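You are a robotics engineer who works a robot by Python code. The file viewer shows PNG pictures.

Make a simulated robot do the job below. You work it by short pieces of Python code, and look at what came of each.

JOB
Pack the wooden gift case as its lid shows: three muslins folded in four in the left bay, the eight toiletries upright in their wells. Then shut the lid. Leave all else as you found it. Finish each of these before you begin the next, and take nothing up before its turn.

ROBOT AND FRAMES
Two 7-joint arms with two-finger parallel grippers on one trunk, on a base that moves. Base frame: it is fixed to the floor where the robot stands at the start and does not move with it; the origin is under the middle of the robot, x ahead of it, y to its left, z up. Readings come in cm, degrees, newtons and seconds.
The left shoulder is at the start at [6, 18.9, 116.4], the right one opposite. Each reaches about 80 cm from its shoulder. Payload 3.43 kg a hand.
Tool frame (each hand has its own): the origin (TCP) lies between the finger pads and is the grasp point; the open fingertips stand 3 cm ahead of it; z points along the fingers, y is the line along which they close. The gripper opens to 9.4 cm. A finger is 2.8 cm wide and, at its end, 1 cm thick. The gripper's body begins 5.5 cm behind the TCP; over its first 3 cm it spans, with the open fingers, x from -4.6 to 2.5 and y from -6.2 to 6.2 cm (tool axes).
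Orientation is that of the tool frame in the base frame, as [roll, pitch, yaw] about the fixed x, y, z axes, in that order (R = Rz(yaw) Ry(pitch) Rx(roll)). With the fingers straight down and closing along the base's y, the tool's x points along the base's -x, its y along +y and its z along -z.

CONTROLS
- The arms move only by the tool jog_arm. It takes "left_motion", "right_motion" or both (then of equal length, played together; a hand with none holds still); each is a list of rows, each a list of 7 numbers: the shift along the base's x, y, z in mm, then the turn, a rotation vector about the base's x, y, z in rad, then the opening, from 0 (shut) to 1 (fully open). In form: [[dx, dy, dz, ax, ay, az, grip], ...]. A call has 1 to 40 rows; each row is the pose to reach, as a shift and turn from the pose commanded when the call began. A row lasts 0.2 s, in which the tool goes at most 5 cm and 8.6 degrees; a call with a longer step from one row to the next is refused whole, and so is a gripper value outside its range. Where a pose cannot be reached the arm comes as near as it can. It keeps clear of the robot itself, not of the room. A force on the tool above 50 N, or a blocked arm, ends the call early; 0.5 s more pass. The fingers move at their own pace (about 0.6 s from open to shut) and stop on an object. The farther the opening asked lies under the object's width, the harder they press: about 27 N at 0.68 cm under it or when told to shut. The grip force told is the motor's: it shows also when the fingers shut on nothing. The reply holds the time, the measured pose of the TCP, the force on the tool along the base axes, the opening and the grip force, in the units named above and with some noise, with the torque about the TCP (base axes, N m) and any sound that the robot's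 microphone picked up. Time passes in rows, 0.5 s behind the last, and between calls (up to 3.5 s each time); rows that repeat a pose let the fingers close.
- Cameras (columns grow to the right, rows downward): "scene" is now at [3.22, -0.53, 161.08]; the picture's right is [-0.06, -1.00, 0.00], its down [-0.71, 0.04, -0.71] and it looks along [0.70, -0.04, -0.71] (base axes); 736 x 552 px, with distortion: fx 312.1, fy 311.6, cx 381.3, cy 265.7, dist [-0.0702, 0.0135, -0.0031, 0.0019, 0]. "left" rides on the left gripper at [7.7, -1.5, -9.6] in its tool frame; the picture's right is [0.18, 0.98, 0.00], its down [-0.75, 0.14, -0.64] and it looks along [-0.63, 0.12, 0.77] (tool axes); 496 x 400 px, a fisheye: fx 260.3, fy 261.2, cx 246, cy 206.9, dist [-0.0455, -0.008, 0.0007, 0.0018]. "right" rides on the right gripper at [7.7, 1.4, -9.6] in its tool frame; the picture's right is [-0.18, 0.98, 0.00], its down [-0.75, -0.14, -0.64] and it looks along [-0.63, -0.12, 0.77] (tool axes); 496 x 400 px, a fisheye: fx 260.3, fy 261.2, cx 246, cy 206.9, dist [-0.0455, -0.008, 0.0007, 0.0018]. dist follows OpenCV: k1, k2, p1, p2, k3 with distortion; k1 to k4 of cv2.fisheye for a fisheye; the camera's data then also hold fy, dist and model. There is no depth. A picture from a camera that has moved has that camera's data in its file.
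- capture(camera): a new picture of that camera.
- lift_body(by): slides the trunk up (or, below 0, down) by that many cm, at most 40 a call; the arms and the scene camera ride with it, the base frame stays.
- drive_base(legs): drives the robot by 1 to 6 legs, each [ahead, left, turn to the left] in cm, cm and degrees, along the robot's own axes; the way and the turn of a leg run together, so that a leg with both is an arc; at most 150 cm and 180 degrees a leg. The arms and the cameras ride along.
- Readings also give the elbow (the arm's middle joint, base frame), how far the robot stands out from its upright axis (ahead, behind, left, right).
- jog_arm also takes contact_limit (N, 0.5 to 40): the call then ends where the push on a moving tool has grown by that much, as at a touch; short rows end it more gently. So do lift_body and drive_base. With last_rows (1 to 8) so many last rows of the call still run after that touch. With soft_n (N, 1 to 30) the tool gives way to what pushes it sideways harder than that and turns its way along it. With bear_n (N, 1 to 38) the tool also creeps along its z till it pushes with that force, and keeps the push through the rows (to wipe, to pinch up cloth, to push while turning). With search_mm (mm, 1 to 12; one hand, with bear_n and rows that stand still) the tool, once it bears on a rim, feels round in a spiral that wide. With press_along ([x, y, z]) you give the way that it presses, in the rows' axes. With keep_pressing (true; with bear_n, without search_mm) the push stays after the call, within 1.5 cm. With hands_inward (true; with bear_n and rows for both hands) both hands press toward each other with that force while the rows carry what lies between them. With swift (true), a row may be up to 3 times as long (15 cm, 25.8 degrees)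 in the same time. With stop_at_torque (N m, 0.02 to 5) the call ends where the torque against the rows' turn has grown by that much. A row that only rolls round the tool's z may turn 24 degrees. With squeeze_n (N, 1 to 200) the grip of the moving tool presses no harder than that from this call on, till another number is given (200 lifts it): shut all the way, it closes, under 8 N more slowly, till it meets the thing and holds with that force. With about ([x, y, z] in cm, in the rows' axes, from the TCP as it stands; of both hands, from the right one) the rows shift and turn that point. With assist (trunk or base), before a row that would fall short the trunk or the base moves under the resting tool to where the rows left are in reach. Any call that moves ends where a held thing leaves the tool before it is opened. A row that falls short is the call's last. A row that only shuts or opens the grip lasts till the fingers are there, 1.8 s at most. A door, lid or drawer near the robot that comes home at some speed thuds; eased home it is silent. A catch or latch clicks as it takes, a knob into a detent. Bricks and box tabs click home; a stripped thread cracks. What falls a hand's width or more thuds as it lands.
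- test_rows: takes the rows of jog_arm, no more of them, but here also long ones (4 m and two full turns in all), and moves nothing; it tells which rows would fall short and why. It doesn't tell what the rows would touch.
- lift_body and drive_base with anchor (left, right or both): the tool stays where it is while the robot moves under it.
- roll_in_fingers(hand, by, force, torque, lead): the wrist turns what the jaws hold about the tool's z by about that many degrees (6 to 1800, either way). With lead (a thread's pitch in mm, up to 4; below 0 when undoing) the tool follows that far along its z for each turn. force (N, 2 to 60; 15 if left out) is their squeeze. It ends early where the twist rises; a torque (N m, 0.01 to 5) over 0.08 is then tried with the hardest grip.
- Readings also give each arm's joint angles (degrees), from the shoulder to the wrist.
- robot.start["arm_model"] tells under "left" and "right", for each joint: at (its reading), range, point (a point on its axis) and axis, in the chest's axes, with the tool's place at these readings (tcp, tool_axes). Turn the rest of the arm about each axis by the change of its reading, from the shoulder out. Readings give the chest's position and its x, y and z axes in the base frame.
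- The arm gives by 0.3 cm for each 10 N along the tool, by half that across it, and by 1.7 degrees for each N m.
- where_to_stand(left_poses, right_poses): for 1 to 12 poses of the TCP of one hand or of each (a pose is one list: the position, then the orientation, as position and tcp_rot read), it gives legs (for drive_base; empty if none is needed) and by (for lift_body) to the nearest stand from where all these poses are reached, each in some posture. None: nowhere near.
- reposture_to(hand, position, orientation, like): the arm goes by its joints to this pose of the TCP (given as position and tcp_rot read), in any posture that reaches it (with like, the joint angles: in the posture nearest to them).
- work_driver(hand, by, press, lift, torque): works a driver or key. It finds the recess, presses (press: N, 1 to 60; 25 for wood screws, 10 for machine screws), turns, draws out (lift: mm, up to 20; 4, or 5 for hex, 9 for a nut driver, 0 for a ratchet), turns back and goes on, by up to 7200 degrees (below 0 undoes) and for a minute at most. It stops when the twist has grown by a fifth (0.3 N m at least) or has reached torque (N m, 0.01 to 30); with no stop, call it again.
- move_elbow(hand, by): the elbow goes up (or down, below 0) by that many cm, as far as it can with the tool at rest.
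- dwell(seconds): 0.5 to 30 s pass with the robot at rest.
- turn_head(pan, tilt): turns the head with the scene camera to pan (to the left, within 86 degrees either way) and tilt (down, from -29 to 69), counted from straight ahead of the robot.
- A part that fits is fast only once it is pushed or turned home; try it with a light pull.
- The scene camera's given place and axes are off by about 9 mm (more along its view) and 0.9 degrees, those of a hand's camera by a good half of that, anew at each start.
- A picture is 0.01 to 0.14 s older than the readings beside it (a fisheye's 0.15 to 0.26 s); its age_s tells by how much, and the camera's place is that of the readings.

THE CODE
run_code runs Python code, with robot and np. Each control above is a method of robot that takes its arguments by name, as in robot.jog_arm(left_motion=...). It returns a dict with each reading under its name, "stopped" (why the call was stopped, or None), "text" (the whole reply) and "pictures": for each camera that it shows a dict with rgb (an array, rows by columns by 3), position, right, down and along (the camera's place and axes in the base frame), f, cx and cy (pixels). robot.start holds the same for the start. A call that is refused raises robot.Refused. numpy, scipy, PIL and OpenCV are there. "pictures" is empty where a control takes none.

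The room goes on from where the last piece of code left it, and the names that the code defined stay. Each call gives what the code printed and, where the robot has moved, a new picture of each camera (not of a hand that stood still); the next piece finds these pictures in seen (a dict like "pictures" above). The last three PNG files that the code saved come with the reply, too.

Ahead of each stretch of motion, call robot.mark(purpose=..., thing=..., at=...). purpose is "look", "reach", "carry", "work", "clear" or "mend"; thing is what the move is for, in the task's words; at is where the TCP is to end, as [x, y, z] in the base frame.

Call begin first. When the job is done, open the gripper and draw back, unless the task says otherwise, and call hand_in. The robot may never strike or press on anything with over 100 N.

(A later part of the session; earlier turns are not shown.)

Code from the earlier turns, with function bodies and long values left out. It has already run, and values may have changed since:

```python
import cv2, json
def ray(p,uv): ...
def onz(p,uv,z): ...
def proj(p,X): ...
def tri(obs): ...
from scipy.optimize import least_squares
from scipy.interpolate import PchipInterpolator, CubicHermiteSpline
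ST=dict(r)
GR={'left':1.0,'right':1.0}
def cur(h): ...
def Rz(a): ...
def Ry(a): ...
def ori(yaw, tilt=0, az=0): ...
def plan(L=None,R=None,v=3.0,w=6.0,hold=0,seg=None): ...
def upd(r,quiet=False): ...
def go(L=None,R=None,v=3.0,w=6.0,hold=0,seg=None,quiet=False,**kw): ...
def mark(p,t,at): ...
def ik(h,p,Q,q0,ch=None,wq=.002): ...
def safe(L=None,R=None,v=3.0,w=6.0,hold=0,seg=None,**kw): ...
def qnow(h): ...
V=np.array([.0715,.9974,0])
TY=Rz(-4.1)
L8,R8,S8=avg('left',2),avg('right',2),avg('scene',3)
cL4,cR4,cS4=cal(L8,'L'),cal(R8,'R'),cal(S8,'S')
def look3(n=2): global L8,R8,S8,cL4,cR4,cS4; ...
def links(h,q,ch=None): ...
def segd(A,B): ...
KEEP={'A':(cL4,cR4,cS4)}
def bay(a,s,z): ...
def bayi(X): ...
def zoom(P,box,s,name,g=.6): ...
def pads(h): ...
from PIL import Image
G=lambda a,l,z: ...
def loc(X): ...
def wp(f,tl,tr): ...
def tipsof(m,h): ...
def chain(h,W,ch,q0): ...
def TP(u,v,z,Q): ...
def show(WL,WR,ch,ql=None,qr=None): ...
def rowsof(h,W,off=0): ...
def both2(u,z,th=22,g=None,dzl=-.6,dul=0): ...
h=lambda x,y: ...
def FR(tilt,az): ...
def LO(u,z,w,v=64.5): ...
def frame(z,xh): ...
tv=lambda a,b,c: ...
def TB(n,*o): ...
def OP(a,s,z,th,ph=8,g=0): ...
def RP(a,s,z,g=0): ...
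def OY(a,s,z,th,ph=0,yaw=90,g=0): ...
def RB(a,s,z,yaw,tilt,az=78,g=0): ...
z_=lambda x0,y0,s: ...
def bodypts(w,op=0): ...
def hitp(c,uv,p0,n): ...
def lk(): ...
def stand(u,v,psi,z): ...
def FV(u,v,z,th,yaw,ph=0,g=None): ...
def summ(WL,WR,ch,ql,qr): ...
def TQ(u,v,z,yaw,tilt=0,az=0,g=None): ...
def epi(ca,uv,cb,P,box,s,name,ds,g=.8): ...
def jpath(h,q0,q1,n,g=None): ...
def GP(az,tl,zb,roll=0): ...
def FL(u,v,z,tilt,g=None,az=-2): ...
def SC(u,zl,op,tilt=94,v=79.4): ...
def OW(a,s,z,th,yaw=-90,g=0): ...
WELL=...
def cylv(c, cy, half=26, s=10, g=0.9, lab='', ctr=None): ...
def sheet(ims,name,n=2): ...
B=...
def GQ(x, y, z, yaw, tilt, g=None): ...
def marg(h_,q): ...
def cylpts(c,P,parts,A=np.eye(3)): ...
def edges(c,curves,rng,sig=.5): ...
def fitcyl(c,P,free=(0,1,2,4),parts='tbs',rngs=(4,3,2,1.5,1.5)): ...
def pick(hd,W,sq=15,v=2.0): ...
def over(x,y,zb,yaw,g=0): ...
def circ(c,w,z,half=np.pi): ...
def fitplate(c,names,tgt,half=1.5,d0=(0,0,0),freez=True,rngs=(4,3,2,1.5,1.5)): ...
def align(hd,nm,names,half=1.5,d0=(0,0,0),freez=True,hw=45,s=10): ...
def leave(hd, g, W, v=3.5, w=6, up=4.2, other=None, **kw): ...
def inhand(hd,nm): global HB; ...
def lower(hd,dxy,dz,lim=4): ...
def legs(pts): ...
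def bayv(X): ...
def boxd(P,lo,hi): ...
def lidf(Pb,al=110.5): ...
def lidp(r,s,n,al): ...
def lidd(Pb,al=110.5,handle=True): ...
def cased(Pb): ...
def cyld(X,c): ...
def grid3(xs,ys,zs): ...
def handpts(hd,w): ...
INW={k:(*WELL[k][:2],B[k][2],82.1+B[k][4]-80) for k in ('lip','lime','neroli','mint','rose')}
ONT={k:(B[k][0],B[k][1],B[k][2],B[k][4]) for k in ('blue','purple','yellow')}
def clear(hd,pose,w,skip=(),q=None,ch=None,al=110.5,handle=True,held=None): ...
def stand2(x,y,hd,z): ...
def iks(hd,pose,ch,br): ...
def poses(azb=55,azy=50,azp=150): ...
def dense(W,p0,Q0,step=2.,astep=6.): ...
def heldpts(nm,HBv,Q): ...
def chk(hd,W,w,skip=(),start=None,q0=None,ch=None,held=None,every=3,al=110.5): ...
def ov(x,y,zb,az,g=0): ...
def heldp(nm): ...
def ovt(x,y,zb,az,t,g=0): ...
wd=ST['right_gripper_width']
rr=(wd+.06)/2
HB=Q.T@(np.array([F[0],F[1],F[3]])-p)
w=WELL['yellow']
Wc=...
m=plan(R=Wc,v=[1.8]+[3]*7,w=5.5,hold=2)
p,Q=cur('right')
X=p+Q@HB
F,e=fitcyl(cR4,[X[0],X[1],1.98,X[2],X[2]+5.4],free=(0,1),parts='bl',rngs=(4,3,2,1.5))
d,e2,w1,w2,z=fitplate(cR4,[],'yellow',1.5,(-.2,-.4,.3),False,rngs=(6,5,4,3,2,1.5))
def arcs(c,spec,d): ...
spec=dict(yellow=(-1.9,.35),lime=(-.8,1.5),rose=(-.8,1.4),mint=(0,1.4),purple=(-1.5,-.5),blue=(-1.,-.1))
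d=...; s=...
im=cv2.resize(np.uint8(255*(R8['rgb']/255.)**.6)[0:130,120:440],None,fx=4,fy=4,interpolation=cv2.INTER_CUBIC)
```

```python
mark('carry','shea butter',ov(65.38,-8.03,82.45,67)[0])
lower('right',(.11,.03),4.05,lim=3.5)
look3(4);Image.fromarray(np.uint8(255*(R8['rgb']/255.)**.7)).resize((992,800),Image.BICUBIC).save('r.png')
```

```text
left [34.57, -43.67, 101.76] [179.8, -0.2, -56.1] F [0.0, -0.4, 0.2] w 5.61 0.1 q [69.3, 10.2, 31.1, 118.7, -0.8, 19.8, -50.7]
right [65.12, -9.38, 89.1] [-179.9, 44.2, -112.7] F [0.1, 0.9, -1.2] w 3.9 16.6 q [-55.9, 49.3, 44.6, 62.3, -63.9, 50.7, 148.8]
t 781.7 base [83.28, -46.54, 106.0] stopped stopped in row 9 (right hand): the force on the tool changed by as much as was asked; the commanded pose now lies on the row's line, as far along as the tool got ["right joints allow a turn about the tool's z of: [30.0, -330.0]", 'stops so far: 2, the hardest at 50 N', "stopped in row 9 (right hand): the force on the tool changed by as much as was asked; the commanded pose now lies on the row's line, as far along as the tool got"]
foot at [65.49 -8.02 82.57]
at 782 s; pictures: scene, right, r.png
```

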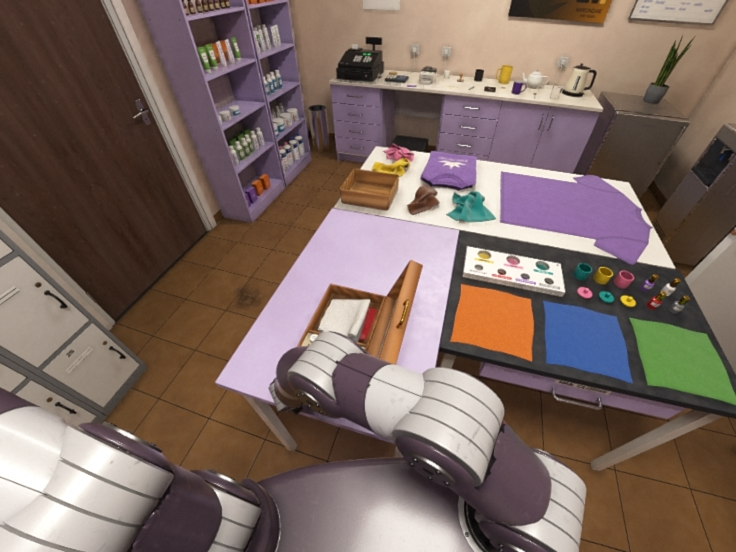

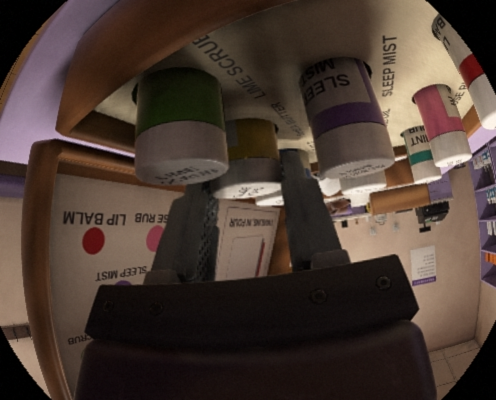

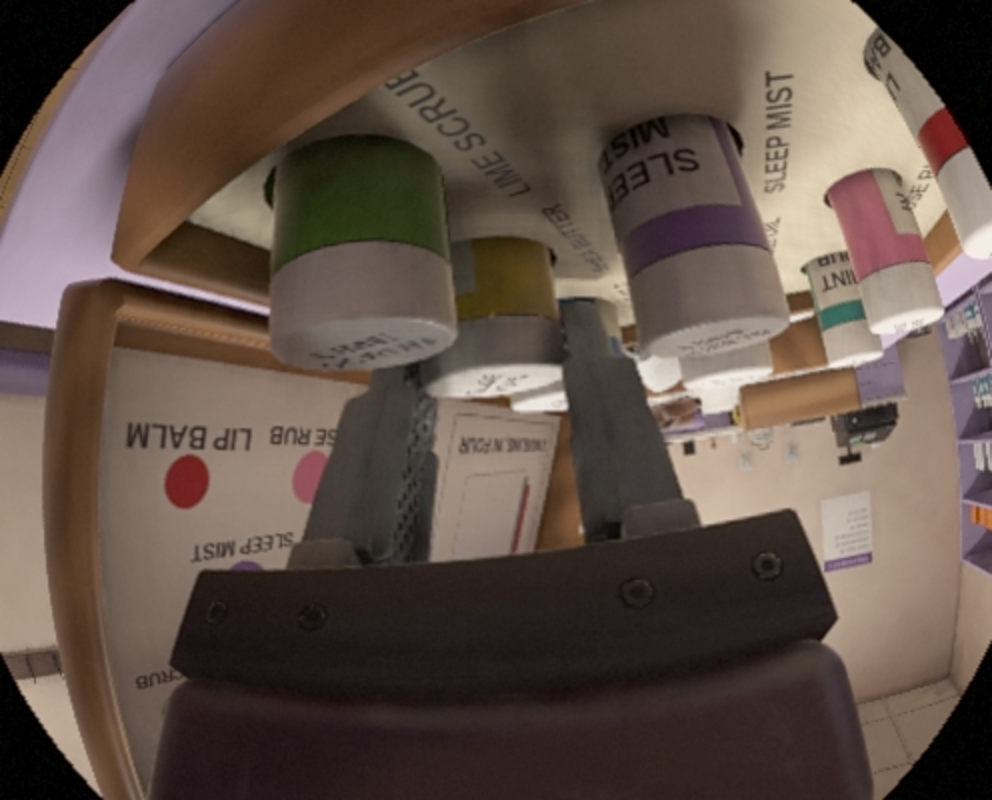

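```python
INW['yellow']=(65.55,-7.7,1.98,87.5);ONT.clear()
HR,HN,HS=22.8,1.85,18.3
def LQ(al,sw,lean,g=None,back=0,side=1):
    # grip point on the bar; fingers swung by sw about the hinge axis (toward +a) and leaned by lean toward +V
    Q=TY@Ry(-sw)@ori(90,lean,90)
    if side<0: Q=Q@Rz(180)
    return (lidp(HR,HS,HN,al)-(1.8+back)*Q[:,2],Q,g)
print(LQ(110.5,0,30)[1].round(2),LQ(0,50,30)[1][:,2].round(2))
for st in ((83.3,-46.5,106,120.8),(83.3,-46.5,106,130),(75,-47,100,126),(68,-45,90,126),(68,-45,90,134),(60,-42,87,130)):
    ch=stand2(*st)
    for lean in (20,35):
        print(st,lean,[(al,*[ (int(q[5]),e) for q,e in [iks('left',LQ(al,sw,lean),ch,1)]]) for al,sw in ((110.5,0),(90,5),(55,22),(0,35),(0,50))])
```

```text
[[-0.06 -1.    0.04]
 [-0.86  0.07  0.5 ]
 [-0.5   0.   -0.87]] [ 0.7   0.45 -0.56]
(83.3, -46.5, 106, 120.8) 20 [(110.5, (26, 0.0)), (90, (25, 0.0)), (55, (40, 0.0)), (0, (55, 0.2)), (0, (55, 5.7))]
(83.3, -46.5, 106, 120.8) 35 [(110.5, (12, 0.0)), (90, (8, 0.0)), (55, (31, 0.0)), (0, (49, 0.0)), (0, (55, 3.3))]
(83.3, -46.5, 106, 130) 20 [(110.5, (17, 0.0)), (90, (15, 0.0)), (55, (34, 0.0)), (0, (55, 0.5)), (0, (55, 5.9))]
(83.3, -46.5, 106, 130) 35 [(110.5, (11, 0.0)), (90, (4, 0.0)), (55, (31, 0.0)), (0, (51, 0.0)), (0, (55, 3.5))]
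(75, -47, 100, 126) 20 [(110.5, (26, 0.0)), (90, (18, 0.0)), (55, (28, 0.0)), (0, (45, 0.0)), (0, (55, 2.5))]
(75, -47, 100, 126) 35 [(110.5, (18, 0.0)), (90, (7, 0.0)), (55, (25, 0.0)), (0, (45, 0.0)), (0, (55, 1.3))]
(68, -45, 90, 126) 20 [(110.5, (28, 0.0)), (90, (16, 0.0)), (55, (22, 0.0)), (0, (42, 0.0)), (0, (55, 0.0))]
(68, -45, 90, 126) 35 [(110.5, (25, 0.0)), (90, (14, 0.0)), (55, (24, 0.0)), (0, (44, 0.0)), (0, (55, 0.8))]
(68, -45, 90, 134) 20 [(110.5, (22, 0.0)), (90, (14, 0.0)), (55, (22, 0.0)), (0, (41, 0.0)), (0, (55, 0.1))]
(68, -45, 90, 134) 35 [(110.5, (24, 0.0)), (90, (14, 0.0)), (55, (29, 0.0)), (0, (44, 0.0)), (0, (55, 0.8))]
(60, -42, 87, 130) 20 [(110.5, (32, 0.0)), (90, (17, 0.0)), (55, (17, 0.0)), (0, (38, 0.0)), (0, (53, 0.0))]
(60, -42, 87, 130) 35 [(110.5, (33, 0.0)), (90, (21, 0.0)), (55, (29, 0.0)), (0, (47, 0.0)), (0, (55, 0.0))]
at 782 s; pictures: none, as the robot has not moved
```

```python
p,Q=cur('right')
W=[GQ(64.5,-10.5,101,82,32,.5),GQ(73,-11,109.5,105,18,.55),GQ(88,-13,109,112,8,.6),GQ(103,-14,105,108,0,.6)]
q=chk('right',[(p+[0,0,4],Q)]+W,4.7,('yellow',),every=4)
mark('clear','shea butter',W[-1][0])
leave('right',.5,W,up=4)
look3(8);zoom(S8,(265,250,445,430),6,'s.png',1.);KEEP['Full']=(dict(cL4),dict(cR4),dict(cS4))
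```

```text
0 [65. -9. 89.] [-56  50  44  62 -64  51 148] 0.0 (0.4, 'fing', 'case') cam 30.0 wr 29.0
4 [ 65. -11.  98.] [-55  29  43  79 -60  44 136] 0.0 (4.9, 'body', 'lid') cam 29.0 wr 29.0
8 [ 66. -11. 107.] [-50  13  36  95 -48  34 105] 0.0 (5.9, 'fing', 'lid') cam 27.0 wr 29.0
12 [ 74. -12. 111.] [-37   1  27 114 -24  26  59] 0.0 (3.4, 'fing', 'lid') cam 25.0 wr 30.0
16 [ 83. -13. 111.] [-23  -7  25 127  -9  25  27] 0.0 (4.5, 'fing', 'lid') cam 22.0 wr 28.0
20 [ 92. -13. 110.] [ -2 -12  25 134   1  27  -4] 0.0 (9.5, 'fing', 'lid') cam 20.0 wr 27.0
24 [101. -14. 108.] [ 20  -9  29 134   1  25 -24] 0.0 (17.0, 'body', 'lid') cam 18.0 wr 26.0
25 [103. -14. 107.] [ 26  -7  30 132   0  25 -28] 0.0 (18.3, 'body', 'lid') cam 17.0 wr 26.0
worst (0.4, 'fing', 'case', 0)
left [34.63, -43.74, 101.79] [179.8, -0.2, -56.1] F [0.0, -0.2, 0.0] w 5.61 0.0 q [69.4, 9.1, 34.2, 116.6, -0.7, 20.0, -50.8]
right [102.91, -13.98, 106.71] [-180.0, -0.2, -72.4] F [-0.6, -0.2, -0.7] w 5.61 0.0 q [25.3, -4.6, 27.8, 133.8, -0.1, 23.3, -26.8]
t 787.3 base [83.28, -46.54, 106.0] stopped None ["right joints allow a turn about the tool's z of: [200.0, -140.0]", 'stops so far: 2, the hardest at 50 N']
at 787 s; pictures: scene, right, s.png
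```

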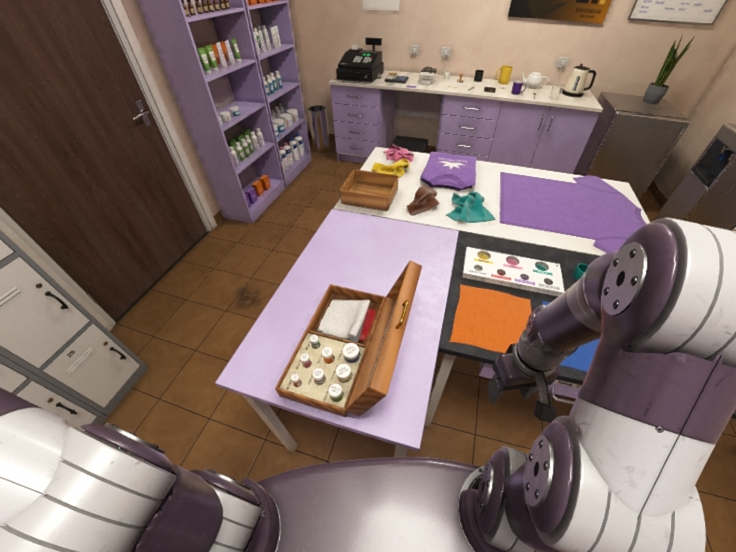

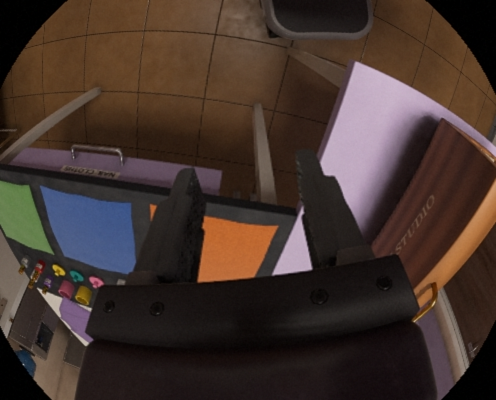

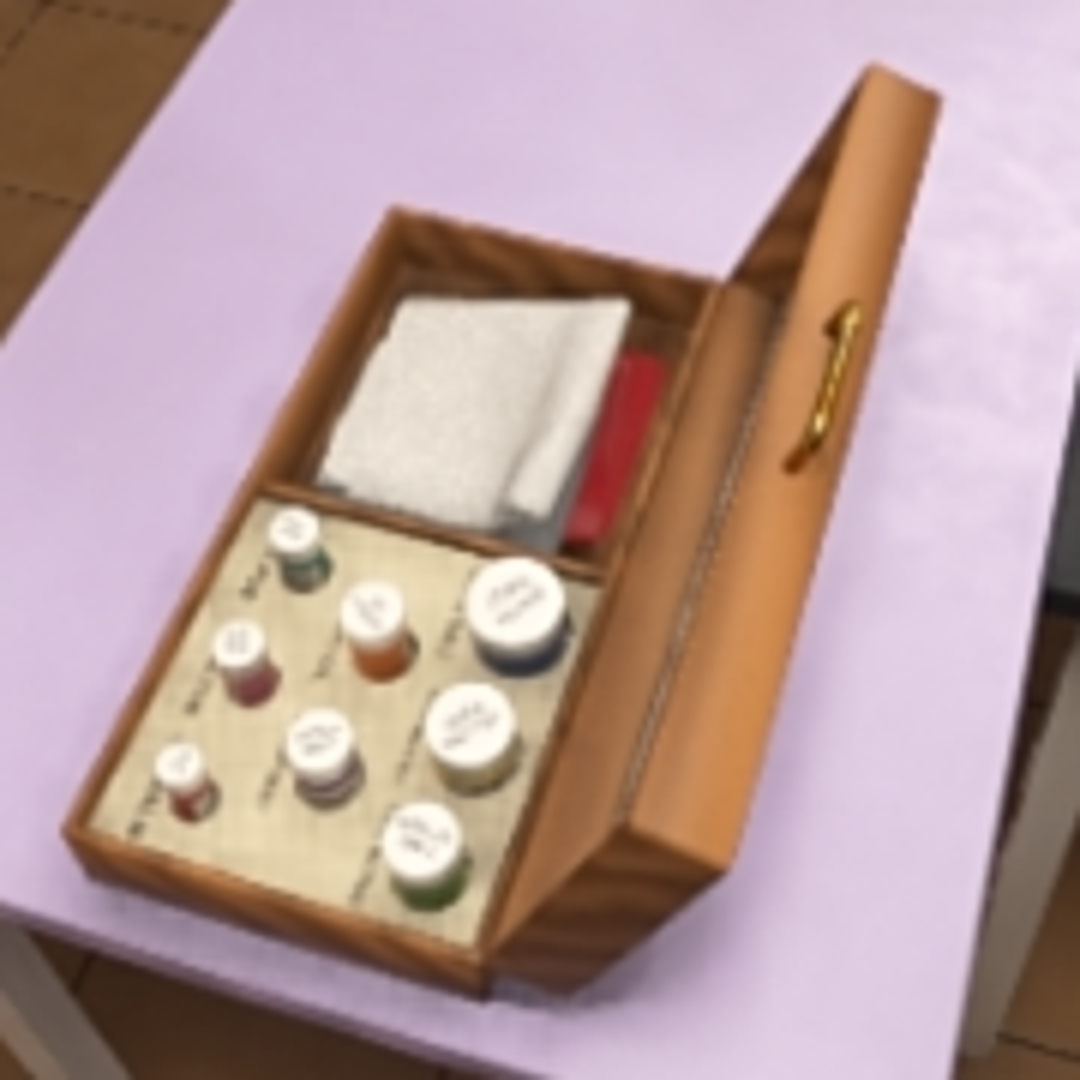

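```python
zs=z_(265,250,6)
for nm,u in dict(redBackFar=(662,362),redBackNear=(606,543),whiteFoldFar=(630,300),whiteFrontFar=(404,298),whiteFrontNear=(322,474)).items():
    print(nm,[bayi(np.ravel(onz(cS4,zs(*u),z))) for z in (81.5,83,85,86.5)])
z1=z_(325,235,6)
cF=KEEP['P1'][2];zf=z_(300,290,5)
X,e=tri([(cS4,zs(630,300)),(cF,zf(249,211))]);print('white corner',bayi(X),e)
for k,c in INW.items():
    F,e=fitcyl(cS4,[c[0],c[1]-.2,c[2],84.3,c[3]],free=(0,1),parts='t',rngs=(2,1.5,1));print(k,(np.array(F[:2])-c[:2]).round(2))
# case and lid corners from the front and side scene views
cW=KEEP['W1'][2];c1=KEEP['Side'][2];zs1=z_(225,245,5)
for nm,o in dict(caseFrontNear=[(cS4,zs(64,832)),(cW,z1(930,818))],caseBackNear=[(cS4,zs(484,962)),(cW,z1(830,475)),(c1,zs1(392,866))],caseBackFar=[(cS4,zs(722,287)),(c1,zs1(455,262))],caseFrontFar=[(cS4,zs(393,207)),(cW,z1(82,878)),(c1,zs1(160,272))],
  rimTopNear=[(cS4,zs(630,822)),(cW,z1(866,120)),(c1,zs1(483,708))],backTopNear=[(cS4,zs(730,872)),(cW,z1(846,86)),(c1,zs1(571,712))],backTopFar=[(cS4,zs(943,97)),(cW,z1(60,122)),(c1,zs1(597,63))],
  postNear=[(cS4,zs(795,463)),(cW,z1(533,110)),(c1,zs1(547,382))],barMid=[(cS4,zs(836,378)),(cW,z1(460,63)),(c1,zs1(561,302))]).items():
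    X,e=tri(o);print(nm,bayv(X).round(1),lidf(bayv(X)).round(1),np.abs(e).max())
```

```text
redBackFar [array([7.1, 3.1, 1.5]), array([7.5, 4.1, 3. ]), array([7.9, 5.6, 5. ]), array([8.2, 6.6, 6.5])]
redBackNear [array([ 7.7, 15. ,  1.5]), array([ 8. , 15.8,  3. ]), array([ 8.4, 17. ,  5. ]), array([ 8.7, 17.8,  6.5])]
whiteFoldFar [array([ 4.1, -0.6,  1.5]), array([4.5, 0.5, 3. ]), array([5., 2., 5.]), array([5.4, 3.1, 6.5])]
whiteFrontFar [array([-8.4,  2.9,  1.5]), array([-7.8,  3.9,  3. ]), array([-7. ,  5.3,  5. ]), array([-6.4,  6.4,  6.5])]
whiteFrontNear [array([-8.1, 15.2,  1.5]), array([-7.5, 16.1,  3. ]), array([-6.7, 17.2,  5. ]), array([-6.1, 18.1,  6.5])]
white corner [5.1 2.2 5.3] [array([ 0., -0.]), array([ 0., -0.])]
lip [ 0.06 -0.31]
lime [ 0.06 -0.24]
neroli [-0.06 -0.23]
mint [ 0.04 -0.24]
rose [ 0.08 -0.27]
blue [ 0.03 -0.32]
purple [ 0.16 -0.36]
yellow [ 0.15 -0.43]
caseFrontNear [[-10.1  37.9   5. ]] [[ -7.1  37.9 -18.2]] 0.3
caseBackNear [[ 9.5 37.9  4.8]] [[-0.4 37.9  0.2]] 0.7
caseBackFar [[11.7  8.  15.6]] [[10.5  8.  -1.4]] 0.2
caseFrontFar [[-10.2  -0.7   5. ]] [[ -7.2  -0.7 -18.2]] 0.1
rimTopNear [[16.6 38.  23.7]] [[19.8 38.   0.3]] 0.6
backTopNear [[20.1 38.1 22.8]] [[20.1 38.1  3.9]] 0.5
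backTopFar [[20.2 -0.7 22.6]] [[20.  -0.7  4. ]] 0.2
postNear [[18.5 22.1 23.6]] [[20.4 22.1  2.1]] 0.2
barMid [[19.4 18.8 25.7]] [[22.6 18.8  2.2]] 1.0
at 787 s; pictures: none, as the robot has not moved
```

```python
HA,HZ,HR,HN,HS=9.7,5.1,22.85,1.8,18.4
def lidd(Pb,al=110.5,handle=True):
    L=lidf(Pb,al);bs=[((0,-.8,3.1),(20,38,4.)),((0,-.8,0),(1.1,38,4.)),((19.1,-.8,0),(20,38,4.)),((0,-.8,0),(20,0,4.)),((0,37.1,0),(20,38,4.))]
    if handle: bs.append(((20,14.5,1.4),(23.2,22.3,2.2)))
    return np.min([boxd(L,*b) for b in bs],0)
LEAN=33
def swf(al): return float(np.interp(al,[0,30,60,90,110.4],[36,30,17,0,-10]))
Wl=[GQ(45,-27,107,110,10,.5),GQ(64,-12,115,98,25,.35),LQ(110.4,-10,LEAN,.32,back=5.5)]
q=chk('left',Wl,3,every=4)
for al in (110.4,100,90,75,60,45,30,15,0):
    ps=LQ(al,swf(al),LEAN);q,e=ik('left',ps[0],ps[1],q);print(al,ps[0].round(1),q.astype(int),e,clear('left',ps,.7,q=q,al=al,handle=False)[:2],segd(links('left',q),links('right',qnow('right')))[0])
print(robot.test_rows(**plan(L=Wl,v=3.5))['text'])
D=dense(Wl,*cur('left'))[::-1][::2][::-1]+[LQ(al,swf(al),LEAN) for al in np.linspace(110.4,-2,18)]
print(len(D),robot.test_rows(left_motion=rowsof('left',D))['text'])
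```

```text
0 [ 35. -44. 102.] [ 69   9  34 116  -1  20 -50] 0.0 (18.6, 'fing', 'table') cam 8.0 wr 16.0
4 [ 39. -36. 105.] [ 54   0  34 124   9  20 -50] 0.0 (21.6, 'fing', 'table') cam 13.0 wr 21.0
8 [ 44. -29. 108.] [ 37  -7  31 129  13  21 -43] 0.0 (22.6, 'fing', 'case') cam 18.0 wr 24.0
12 [ 49. -23. 111.] [ 18 -12  27 131  12  21 -28] 0.0 (21.8, 'fing', 'lip') cam 21.0 wr 27.0
16 [ 56. -18. 115.] [ -2 -14  22 131   2  22  -3] 0.0 (18.7, 'fing', 'lid') cam 24.0 wr 28.0
20 [ 64. -13. 117.] [-20 -12  24 124 -14  21  25] 0.0 (13.8, 'fing', 'lid') cam 26.0 wr 29.0
24 [ 71.  -8. 116.] [-35  -7  32 109 -36  23  51] 0.0 (9.0, 'fing', 'lid') cam 28.0 wr 30.0
28 [ 79.  -4. 113.] [-45   4  38  93 -51  27  66] 0.0 (3.1, 'fing', 'lid') cam 30.0 wr 31.0
29 [ 81.  -3. 112.] [-47   8  39  88 -53  28  69] 0.0 (2.6, 'fing', 'lid') cam 31.0 wr 31.0
worst (2.6, 'fing', 'lid', 29)
110.4 [ 80.    0.4 107.4] [-44  16  43  81 -59  25  73] 0.0 [(0.7, 'fing', 'lid'), (5.6, 'cam', 'lid')] 21.4
100 [ 76.    0.7 108.8] [-37  12  39  88 -55  16  66] 0.0 [(0.8, 'fing', 'lid'), (5.6, 'cam', 'lid')] 26.4
90 [ 71.9   1.  109.5] [-29  17  26 100 -48   6  55] 0.0 [(0.9, 'fing', 'lid'), (5.7, 'cam', 'lid')] 31.8
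75 [ 65.8   1.5 109.1] [-15  29   4 115 -89 -10  89] 0.01 [(0.8, 'fing', 'lid'), (5.5, 'cam', 'lid')] 36.3
60 [ 59.9   1.9 107.2] [ -2  34   4 111 -94 -24  88] 0.0 [(0.7, 'fing', 'lid'), (5.2, 'cam', 'lid')] 37.6
45 [ 54.7   2.3 103.9] [  7  43   4 104 -99 -34  87] 0.0 [(0.6, 'fing', 'lid'), (4.7, 'cam', 'lid')] 37.7
30 [50.6  2.6 99.4] [  14   54    3   94 -103  -42   89] 0.0 [(0.6, 'fing', 'lid'), (4.2, 'cam', 'lid')] 37.7
15 [47.8  2.8 94. ] [  18   66    3   84 -105  -46   89] 0.0 [(0.6, 'fing', 'lid'), (3.5, 'cam', 'lid')] 37.7
0 [46.5  2.8 88.1] [  20   78    2   73 -107  -49   90] 0.0 [(0.8, 'fing', 'case'), (0.8, 'fing', 'lid')] 37.7
every row is in reach
33 every row is in reach
at 787 s; pictures: scene
```

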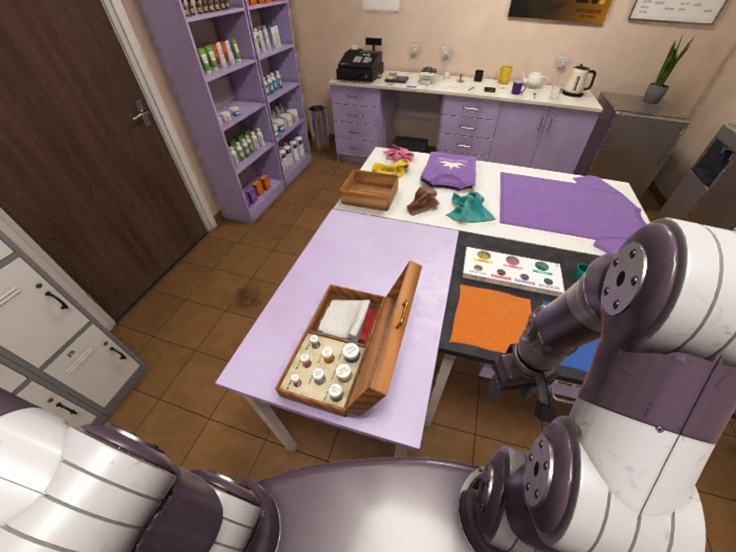

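```python
for l0,l1 in ((18,18),(20,20),(24,24),(18,32),(15,35)):
    lf=lambda al:float(np.interp(al,[0,70,110.4],[l1,l0,l0]))
    ps=LQ(110.4,-5,l0);q,e=ik('left',ps[0],ps[1],np.array([-40,25,30,85,-30,30,50.]));o=[]
    for al in (110.4,100,90,80,70,60,45,30,15,0):
        ps=LQ(al,float(np.interp(al,[0,30,60,90,110.4],[35,29,17,3,-5])),lf(al));q,e=ik('left',ps[0],ps[1],q);o.append((int(q[4]),int(q[5]),e))
    print(l0,l1,o)
```

```text
18 18 [(-19, 33, 0.0), (-10, 30, 0.0), (2, 29, 0.0), (16, 30, 0.0), (27, 33, 0.0), (35, 38, 0.0), (41, 45, 0.0), (45, 52, 0.0), (46, 55, 0.0), (49, 55, 0.54)]
20 20 [(-22, 31, 0.0), (-12, 27, 0.0), (2, 26, 0.0), (17, 27, 0.0), (30, 31, 0.0), (38, 36, 0.0), (44, 43, 0.0), (47, 51, 0.0), (48, 55, 0.0), (51, 55, 0.05)]
24 24 [(-30, 26, 0.0), (-18, 21, 0.0), (1, 19, 0.0), (22, 21, 0.0), (36, 27, 0.0), (44, 32, 0.0), (50, 41, 0.0), (53, 48, 0.0), (53, 52, 0.0), (54, 55, 0.0)]
18 32 [(-19, 33, 0.0), (-10, 30, 0.0), (2, 29, 0.0), (16, 30, 0.0), (27, 33, 0.0), (38, 36, 0.0), (49, 41, 0.0), (57, 46, 0.0), (62, 49, 0.0), (66, 51, 0.0)]
15 35 [(-16, 38, 0.0), (-7, 35, 0.0), (3, 34, 0.0), (14, 35, 0.0), (24, 37, 0.0), (35, 38, 0.0), (48, 41, 0.0), (58, 46, 0.0), (65, 48, 0.0), (72, 50, 0.0)]
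at 787 s; pictures: none, as the robot has not moved
```

```python
LEAN=25
def swf(al): return float(PchipInterpolator([-5,0,30,60,90,110.4],[33.5,33,28,17,3,-6])(al))
Wl=[GQ(45,-27,107,110,8,.5),GQ(64,-11,114,98,18,.35),LQ(110.4,-6,LEAN,.32,back=5.2)]
D=dense(Wl,*cur('left'))[::-1][::2][::-1]+[LQ(al,swf(al),LEAN) for al in np.linspace(110.4,-2,18)]
t=robot.test_rows(left_motion=rowsof('left',D))['text'];print(t);assert 'every row' in t
q=chk('left',Wl,3,every=8)
mark('reach','lid',LQ(110.4,-6,LEAN)[0])
safe(L=Wl,v=3.5,hold=1)
look3(8)
im=cv2.resize(np.uint8(255*(L8['rgb']/255.)**.7)[20:290,130:370],None,fx=4,fy=4,interpolation=cv2.INTER_CUBIC)
pts=[(HR,s_,HN) for s_ in np.arange(15,22.1,1)]+[(20,s_,n_) for s_ in (38,30,22,15,-.8) for n_ in (0,4)]
for a in pts:
    u=(proj(cL4,lidp(*a,110.4))-[130,20]+.5)*4;cv2.circle(im,(int(u[0]),int(u[1])),3,(0,255,255),1)
Image.fromarray(im).save('l.png')
```

```text
every row is in reach
0 [ 35. -44. 102.] [ 69   9  34 116  -1  20 -50] 0.0 (18.6, 'fing', 'table') cam 8.0 wr 16.0
8 [ 44. -29. 108.] [ 36  -6  30 128   9  22 -39] 0.0 (22.7, 'fing', 'case') cam 18.0 wr 25.0
16 [ 56. -17. 114.] [ -2 -10  22 126   1  27  -3] 0.0 (18.6, 'fing', 'lid') cam 25.0 wr 30.0
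24 [ 71.  -7. 115.] [-31   4  21 109 -18  28  33] 0.0 (8.6, 'fing', 'lid') cam 30.0 wr 34.0
29 [ 80.  -2. 112.] [-43  19  22  92 -31  29  47] 0.0 (2.7, 'fing', 'lid') cam 33.0 wr 35.0
worst (2.7, 'fing', 'lid', 29)
left [80.28, -1.48, 112.16] [173.1, 24.8, -96.8] F [-0.3, -0.3, -0.1] w 3.0 0.2 q [-43.5, 17.9, 23.0, 91.9, -31.5, 29.8, 47.4]
right [103.06, -13.9, 106.66] [179.9, -0.2, -72.4] F [-0.7, 0.0, -0.8] w 5.61 0.0 q [25.3, -4.6, 27.8, 133.8, -0.1, 23.3, -26.9]
t 792.4 base [83.28, -46.54, 106.0] stopped None ["left joints allow a turn about the tool's z of: [220.0, -130.0]", 'stops so far: 2, the hardest at 50 N']
at 792 s; pictures: scene, left, l.png
```

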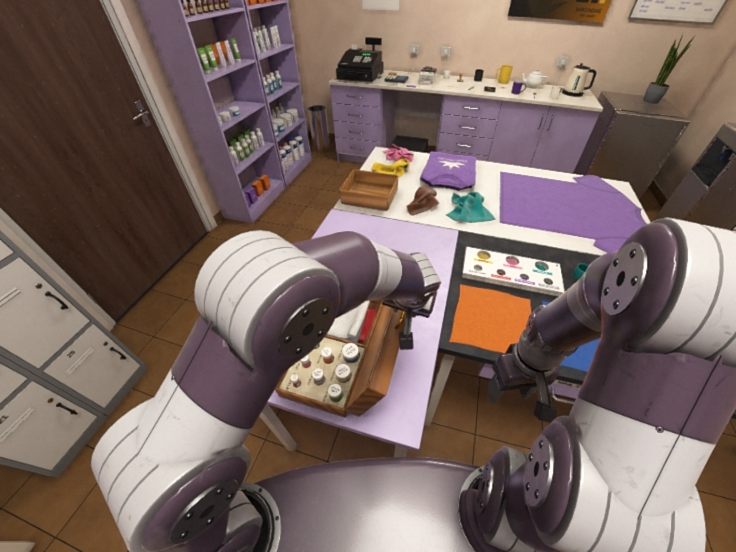

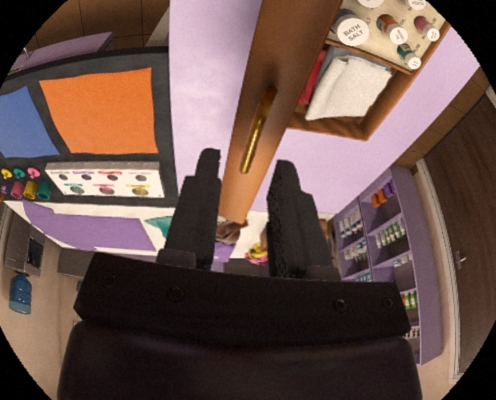

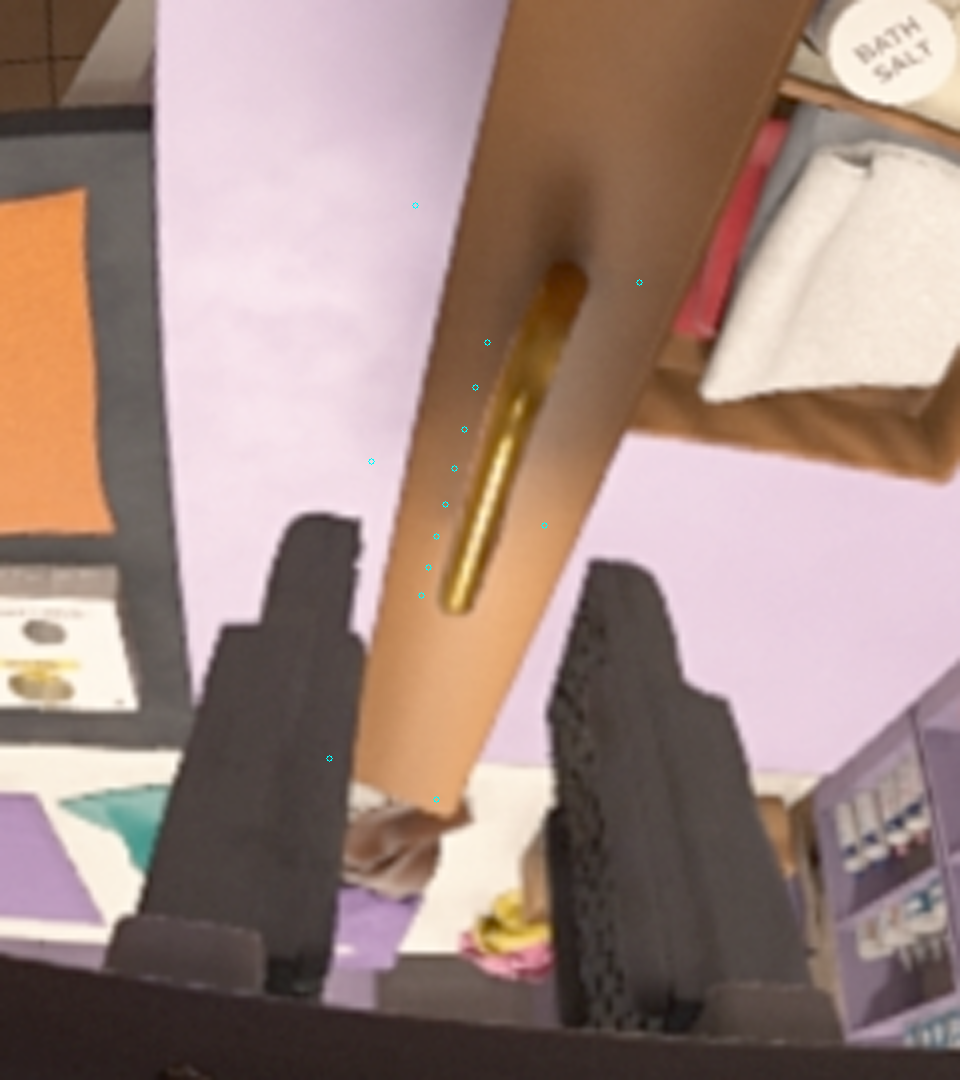

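```python
zl=z_(130,20,4)
P3=[(lidp(20.1,22.1,1.95,110.4),zl(565,282),1),(lidp(20,-.8,0,110.4),zl(456,822),1),(bay(-10.2,-.7,5.1),zl(950,484),1),(np.array([66,-1.4,87.5]),zl(892,48),1)]
Ln=[((20,4.),zl(510,0)),((20,4.),zl(440,322)),((20,4.),zl(374,640)),((20,.0),zl(817,0)),((20,.0),zl(642,400)),((20,.0),zl(472,770)),((HR,1.9),zl(505,455)),((HR,1.9),zl(470,565))]
def res(v):
    r=[(proj(cL4,X+v)-u)*w for X,u,w in P3]
    for (r_,n_),u in Ln:
        d=ray(cL4,u)[0];nrm=np.cross(d,V);nrm/=np.linalg.norm(nrm);X=lidp(r_,18,n_,110.4)+v;r.append([(X-np.array(cL4['position']))@nrm*15])
    return np.concatenate(r)
s=least_squares(res,[0,0,0],loss='soft_l1');print(s.x.round(2),s.fun.round(1));OFF=s.x.copy()
n0=lidp(0,0,1,110.4)-lidp(0,0,0,110.4)
im=cv2.resize(np.uint8(255*(L8['rgb']/255.)**.7)[20:290,130:370],None,fx=4,fy=4,interpolation=cv2.INTER_CUBIC)
for a in [(HR,s_,1.9) for s_ in np.arange(14.7,22.2,.74)]+[(r_,22.1,1.9) for r_ in (20,21,22)]+[(20,s_,n_) for s_ in (38,30,22,15,-.8) for n_ in (0,4)]:
    u=(proj(cL4,lidp(*a,110.4)+OFF)-[130,20]+.5)*4;cv2.circle(im,(int(u[0]),int(u[1])),3,(0,255,255),1)
Image.fromarray(im).save('l.png');zoom(R8,(400,230,496,340),8,'r.png',.7)
```

```text
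[-0.71  0.58  0.33] [ 0.6 -0.2 -0.3 -1.9 -0.3  1.3  2.2  3.6 -0.5  0.7  0.3 -0.1  0.3 -1.2
  0.7  0.6]
at 792 s; pictures: l.png, r.png
```

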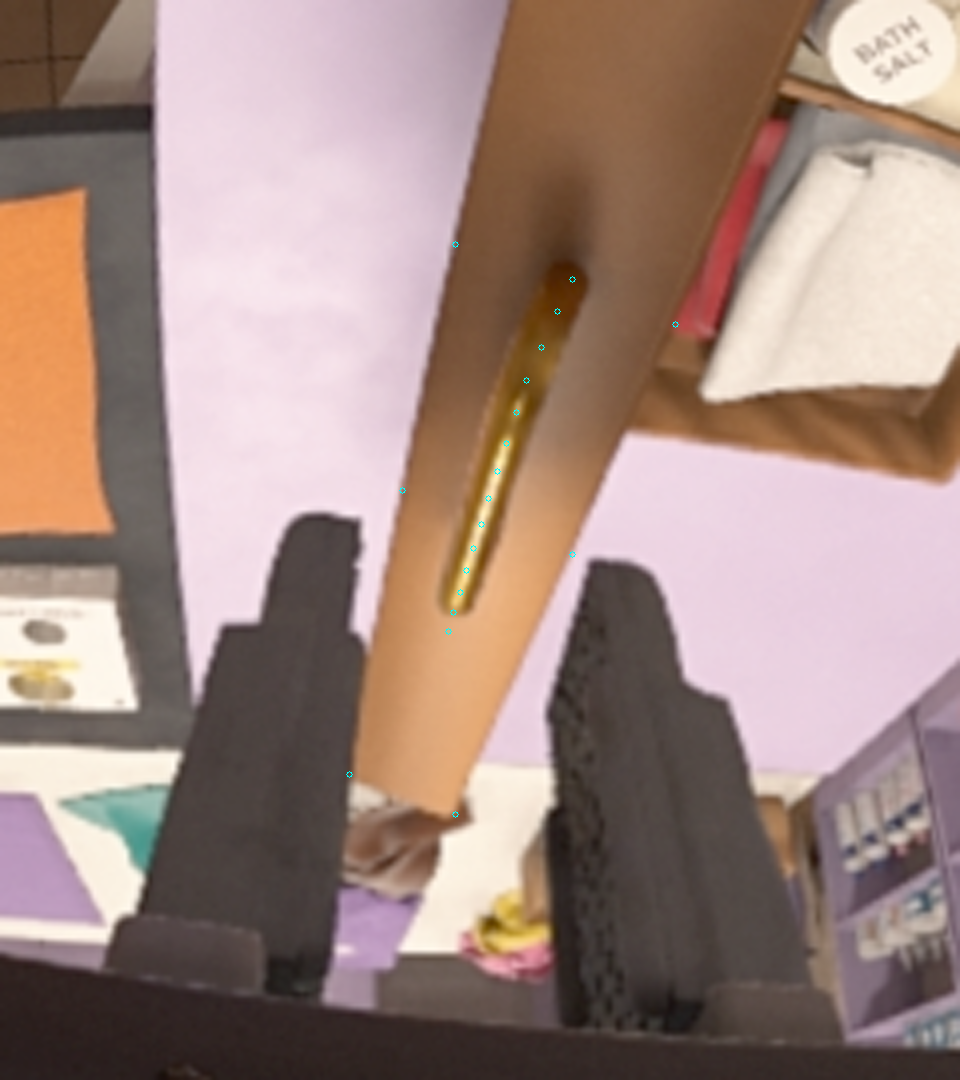

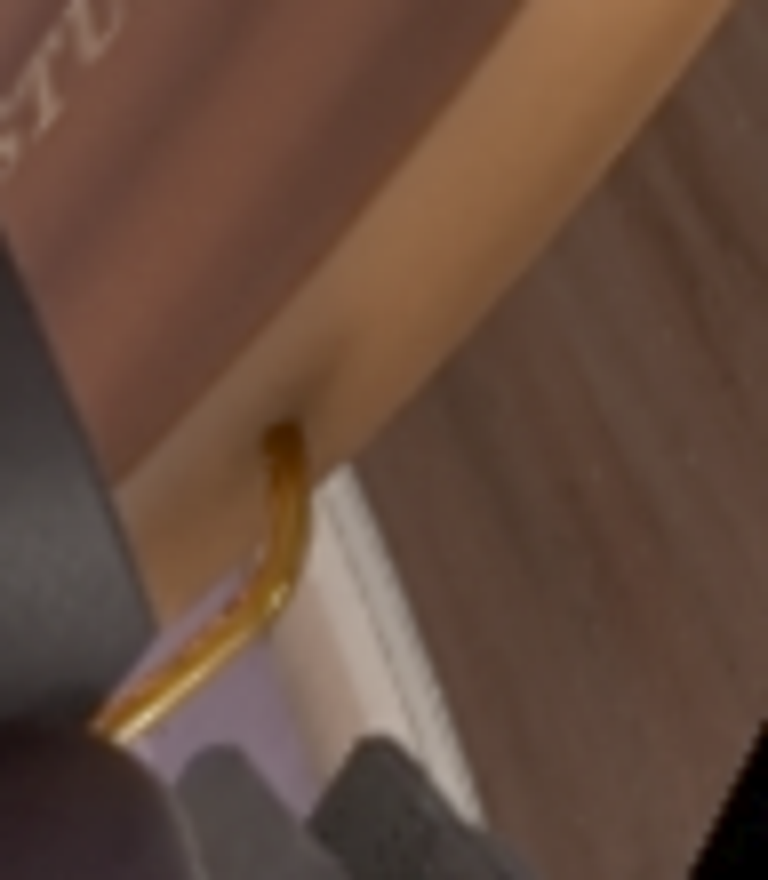

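```python
zr=z_(400,230,8);oR=np.array([-.6,-.6,.25])
for nm,u in dict(base=(283,430),bar1=(180,672),bar2=(108,728),bend=(275,600)).items():
    X=hitp(cR4,zr(*u),lidp(0,0,1.9,110.4)+oR,n0);print(nm,lidf(bayv(X-oR),110.4).round(2))
X=hitp(cR4,zr(300,290),lidp(0,0,4,110.4)+oR,n0);print('back edge',lidf(bayv(X-oR),110.4).round(2))
X=hitp(cR4,zr(420,395),lidp(0,0,0,110.4)+oR,n0);print('rim edge',lidf(bayv(X-oR),110.4).round(2))
p,Q=cur('left')
for y in (-2,2): 
    for x in (1.4,-1.4):
        X=p+Q@[x,y,3.1];print(y,x,((proj(cR4,X-OFF+oR)-[400,230]+.5)*8).round(),lidf(bayv(X-OFF),110.4).round(1))
```

```text
base [[20.27 21.95  1.9 ]]
bar1 [[22.87 18.85  1.9 ]]
bar2 [[22.79 16.96  1.9 ]]
bend [[23.08 21.2   1.9 ]]
back edge [[20.43 24.6   4.  ]]
rim edge [[20.32 23.62 -0.  ]]
-2 1.4 [234. 722.] [[26.1 21.8  3.8]]
-2 -1.4 [136. 882.] [[27.2 19.2  3.5]]
2 1.4 [391. 712.] [[25.1 21.8 -0.1]]
2 -1.4 [299. 862.] [[26.3 19.2 -0.4]]
at 792 s; pictures: none, as the robot has not moved
```

```python
HR,HN=22.6,1.88
def LO(al,g=0,back=0,dr=0):
    p,Q,_=LQ(al,swf(al),LEAN,g,back);f=np.clip(al/110.4,0,1)
    return (p+f*np.array([-.71,.5,.3])+(1-f)*np.array([-.45,.3,.15])+dr*(lidp(1,0,0,al)-lidp(0,0,0,al)),Q,g)
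mark('reach','lid',LO(110.4)[0])
pick('left',[LO(110.2,.3)],sq=10,v=1.8)
look3(6);zoom(L8,(130,60,370,300),4,'l.png',.7);zoom(R8,(400,230,496,340),8,'r.png',.7)
```

```text
left [79.22, 1.13, 107.65] [173.5, 25.0, -97.1] F [2.3, 0.0, 1.8] w 0.78 22.2 q [-40.2, 24.5, 25.4, 87.5, -34.4, 24.2, 48.0]
right [103.1, -13.9, 106.66] [179.9, -0.2, -72.4] F [-0.4, 0.0, -0.6] w 5.61 0.1 q [25.3, -4.6, 27.8, 133.8, -0.1, 23.3, -26.9]
t 795.6 base [83.28, -46.54, 106.0] stopped None ["left joints allow a turn about the tool's z of: [220.0, -130.0]", 'stops so far: 2, the hardest at 50 N']
at 796 s; pictures: scene, left, l.png, r.png
```

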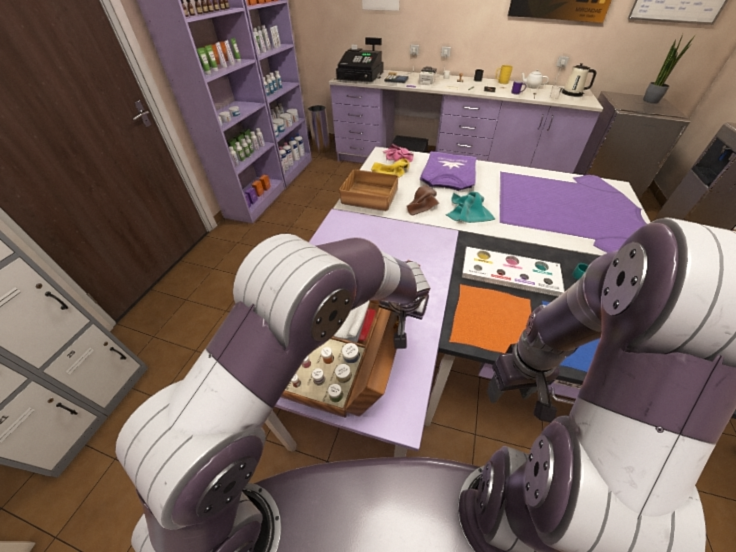

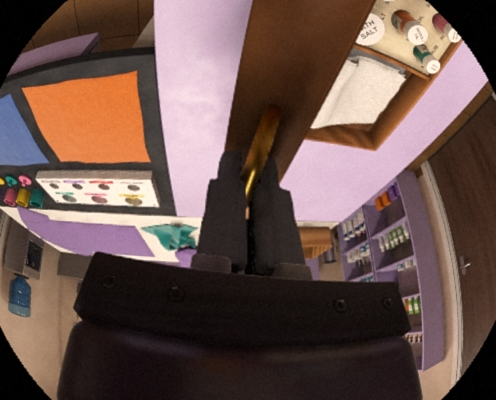

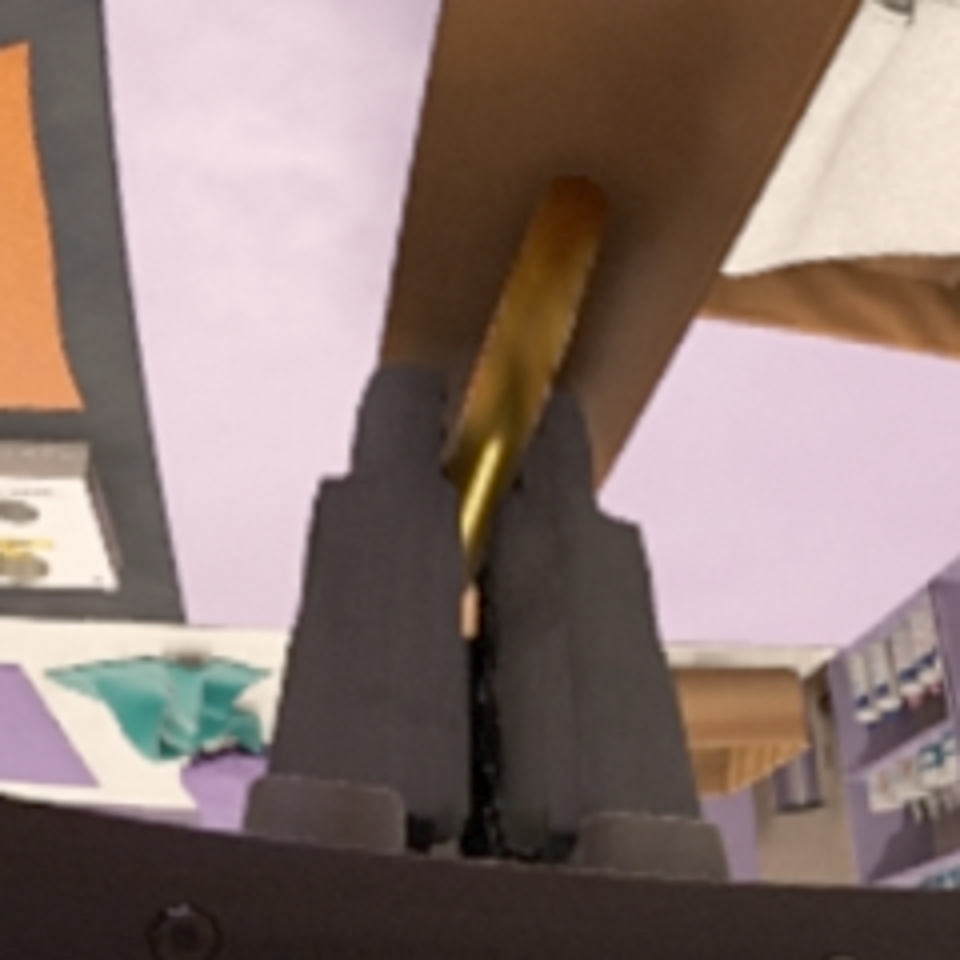

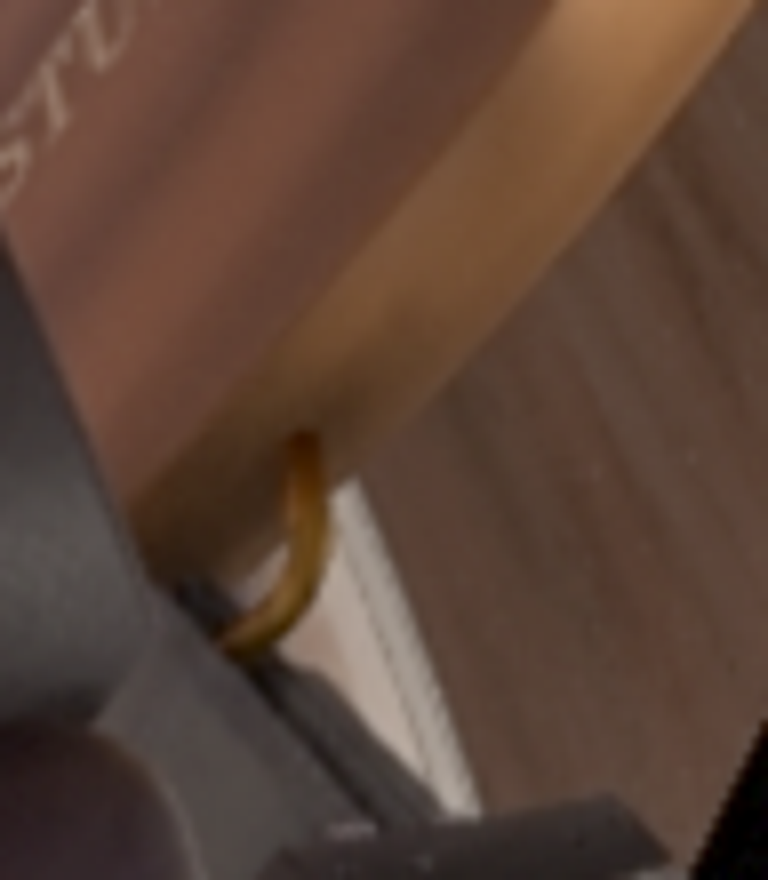

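```python
W=[LO(al) for al in (103,95,87,79,71,63,55)]
mark('work','lid',LO(0)[0])
safe(L=W,v=1.8,hold=2)
print(ST['left_wrist_force'],ST['left_wrist_torque'])
look3(6);zoom(L8,(130,20,430,300),3,'l.png',.7);zoom(S8,(250,250,450,440),5,'s.png',1.)
```

```text
left [57.54, 2.63, 106.22] [-158.7, 23.4, -85.2] F [2.7, -1.2, -5.4] w 0.78 11.3 q [1.2, 24.5, 32.2, 82.4, 51.6, 33.7, -58.9]
right [103.01, -13.89, 106.67] [179.9, -0.3, -72.4] F [-0.4, 0.1, -0.7] w 5.61 0.0 q [25.3, -4.7, 27.8, 133.9, -0.1, 23.3, -27.0]
t 798.9 base [83.28, -46.54, 106.0] stopped None ["left joints allow a turn about the tool's z of: [120.0, -230.0]", 'stops so far: 2, the hardest at 50 N']
[2.7, -1.2, -5.4] [-0.11, 0.01, 0.06]
at 799 s; pictures: scene, left, l.png, s.png
```

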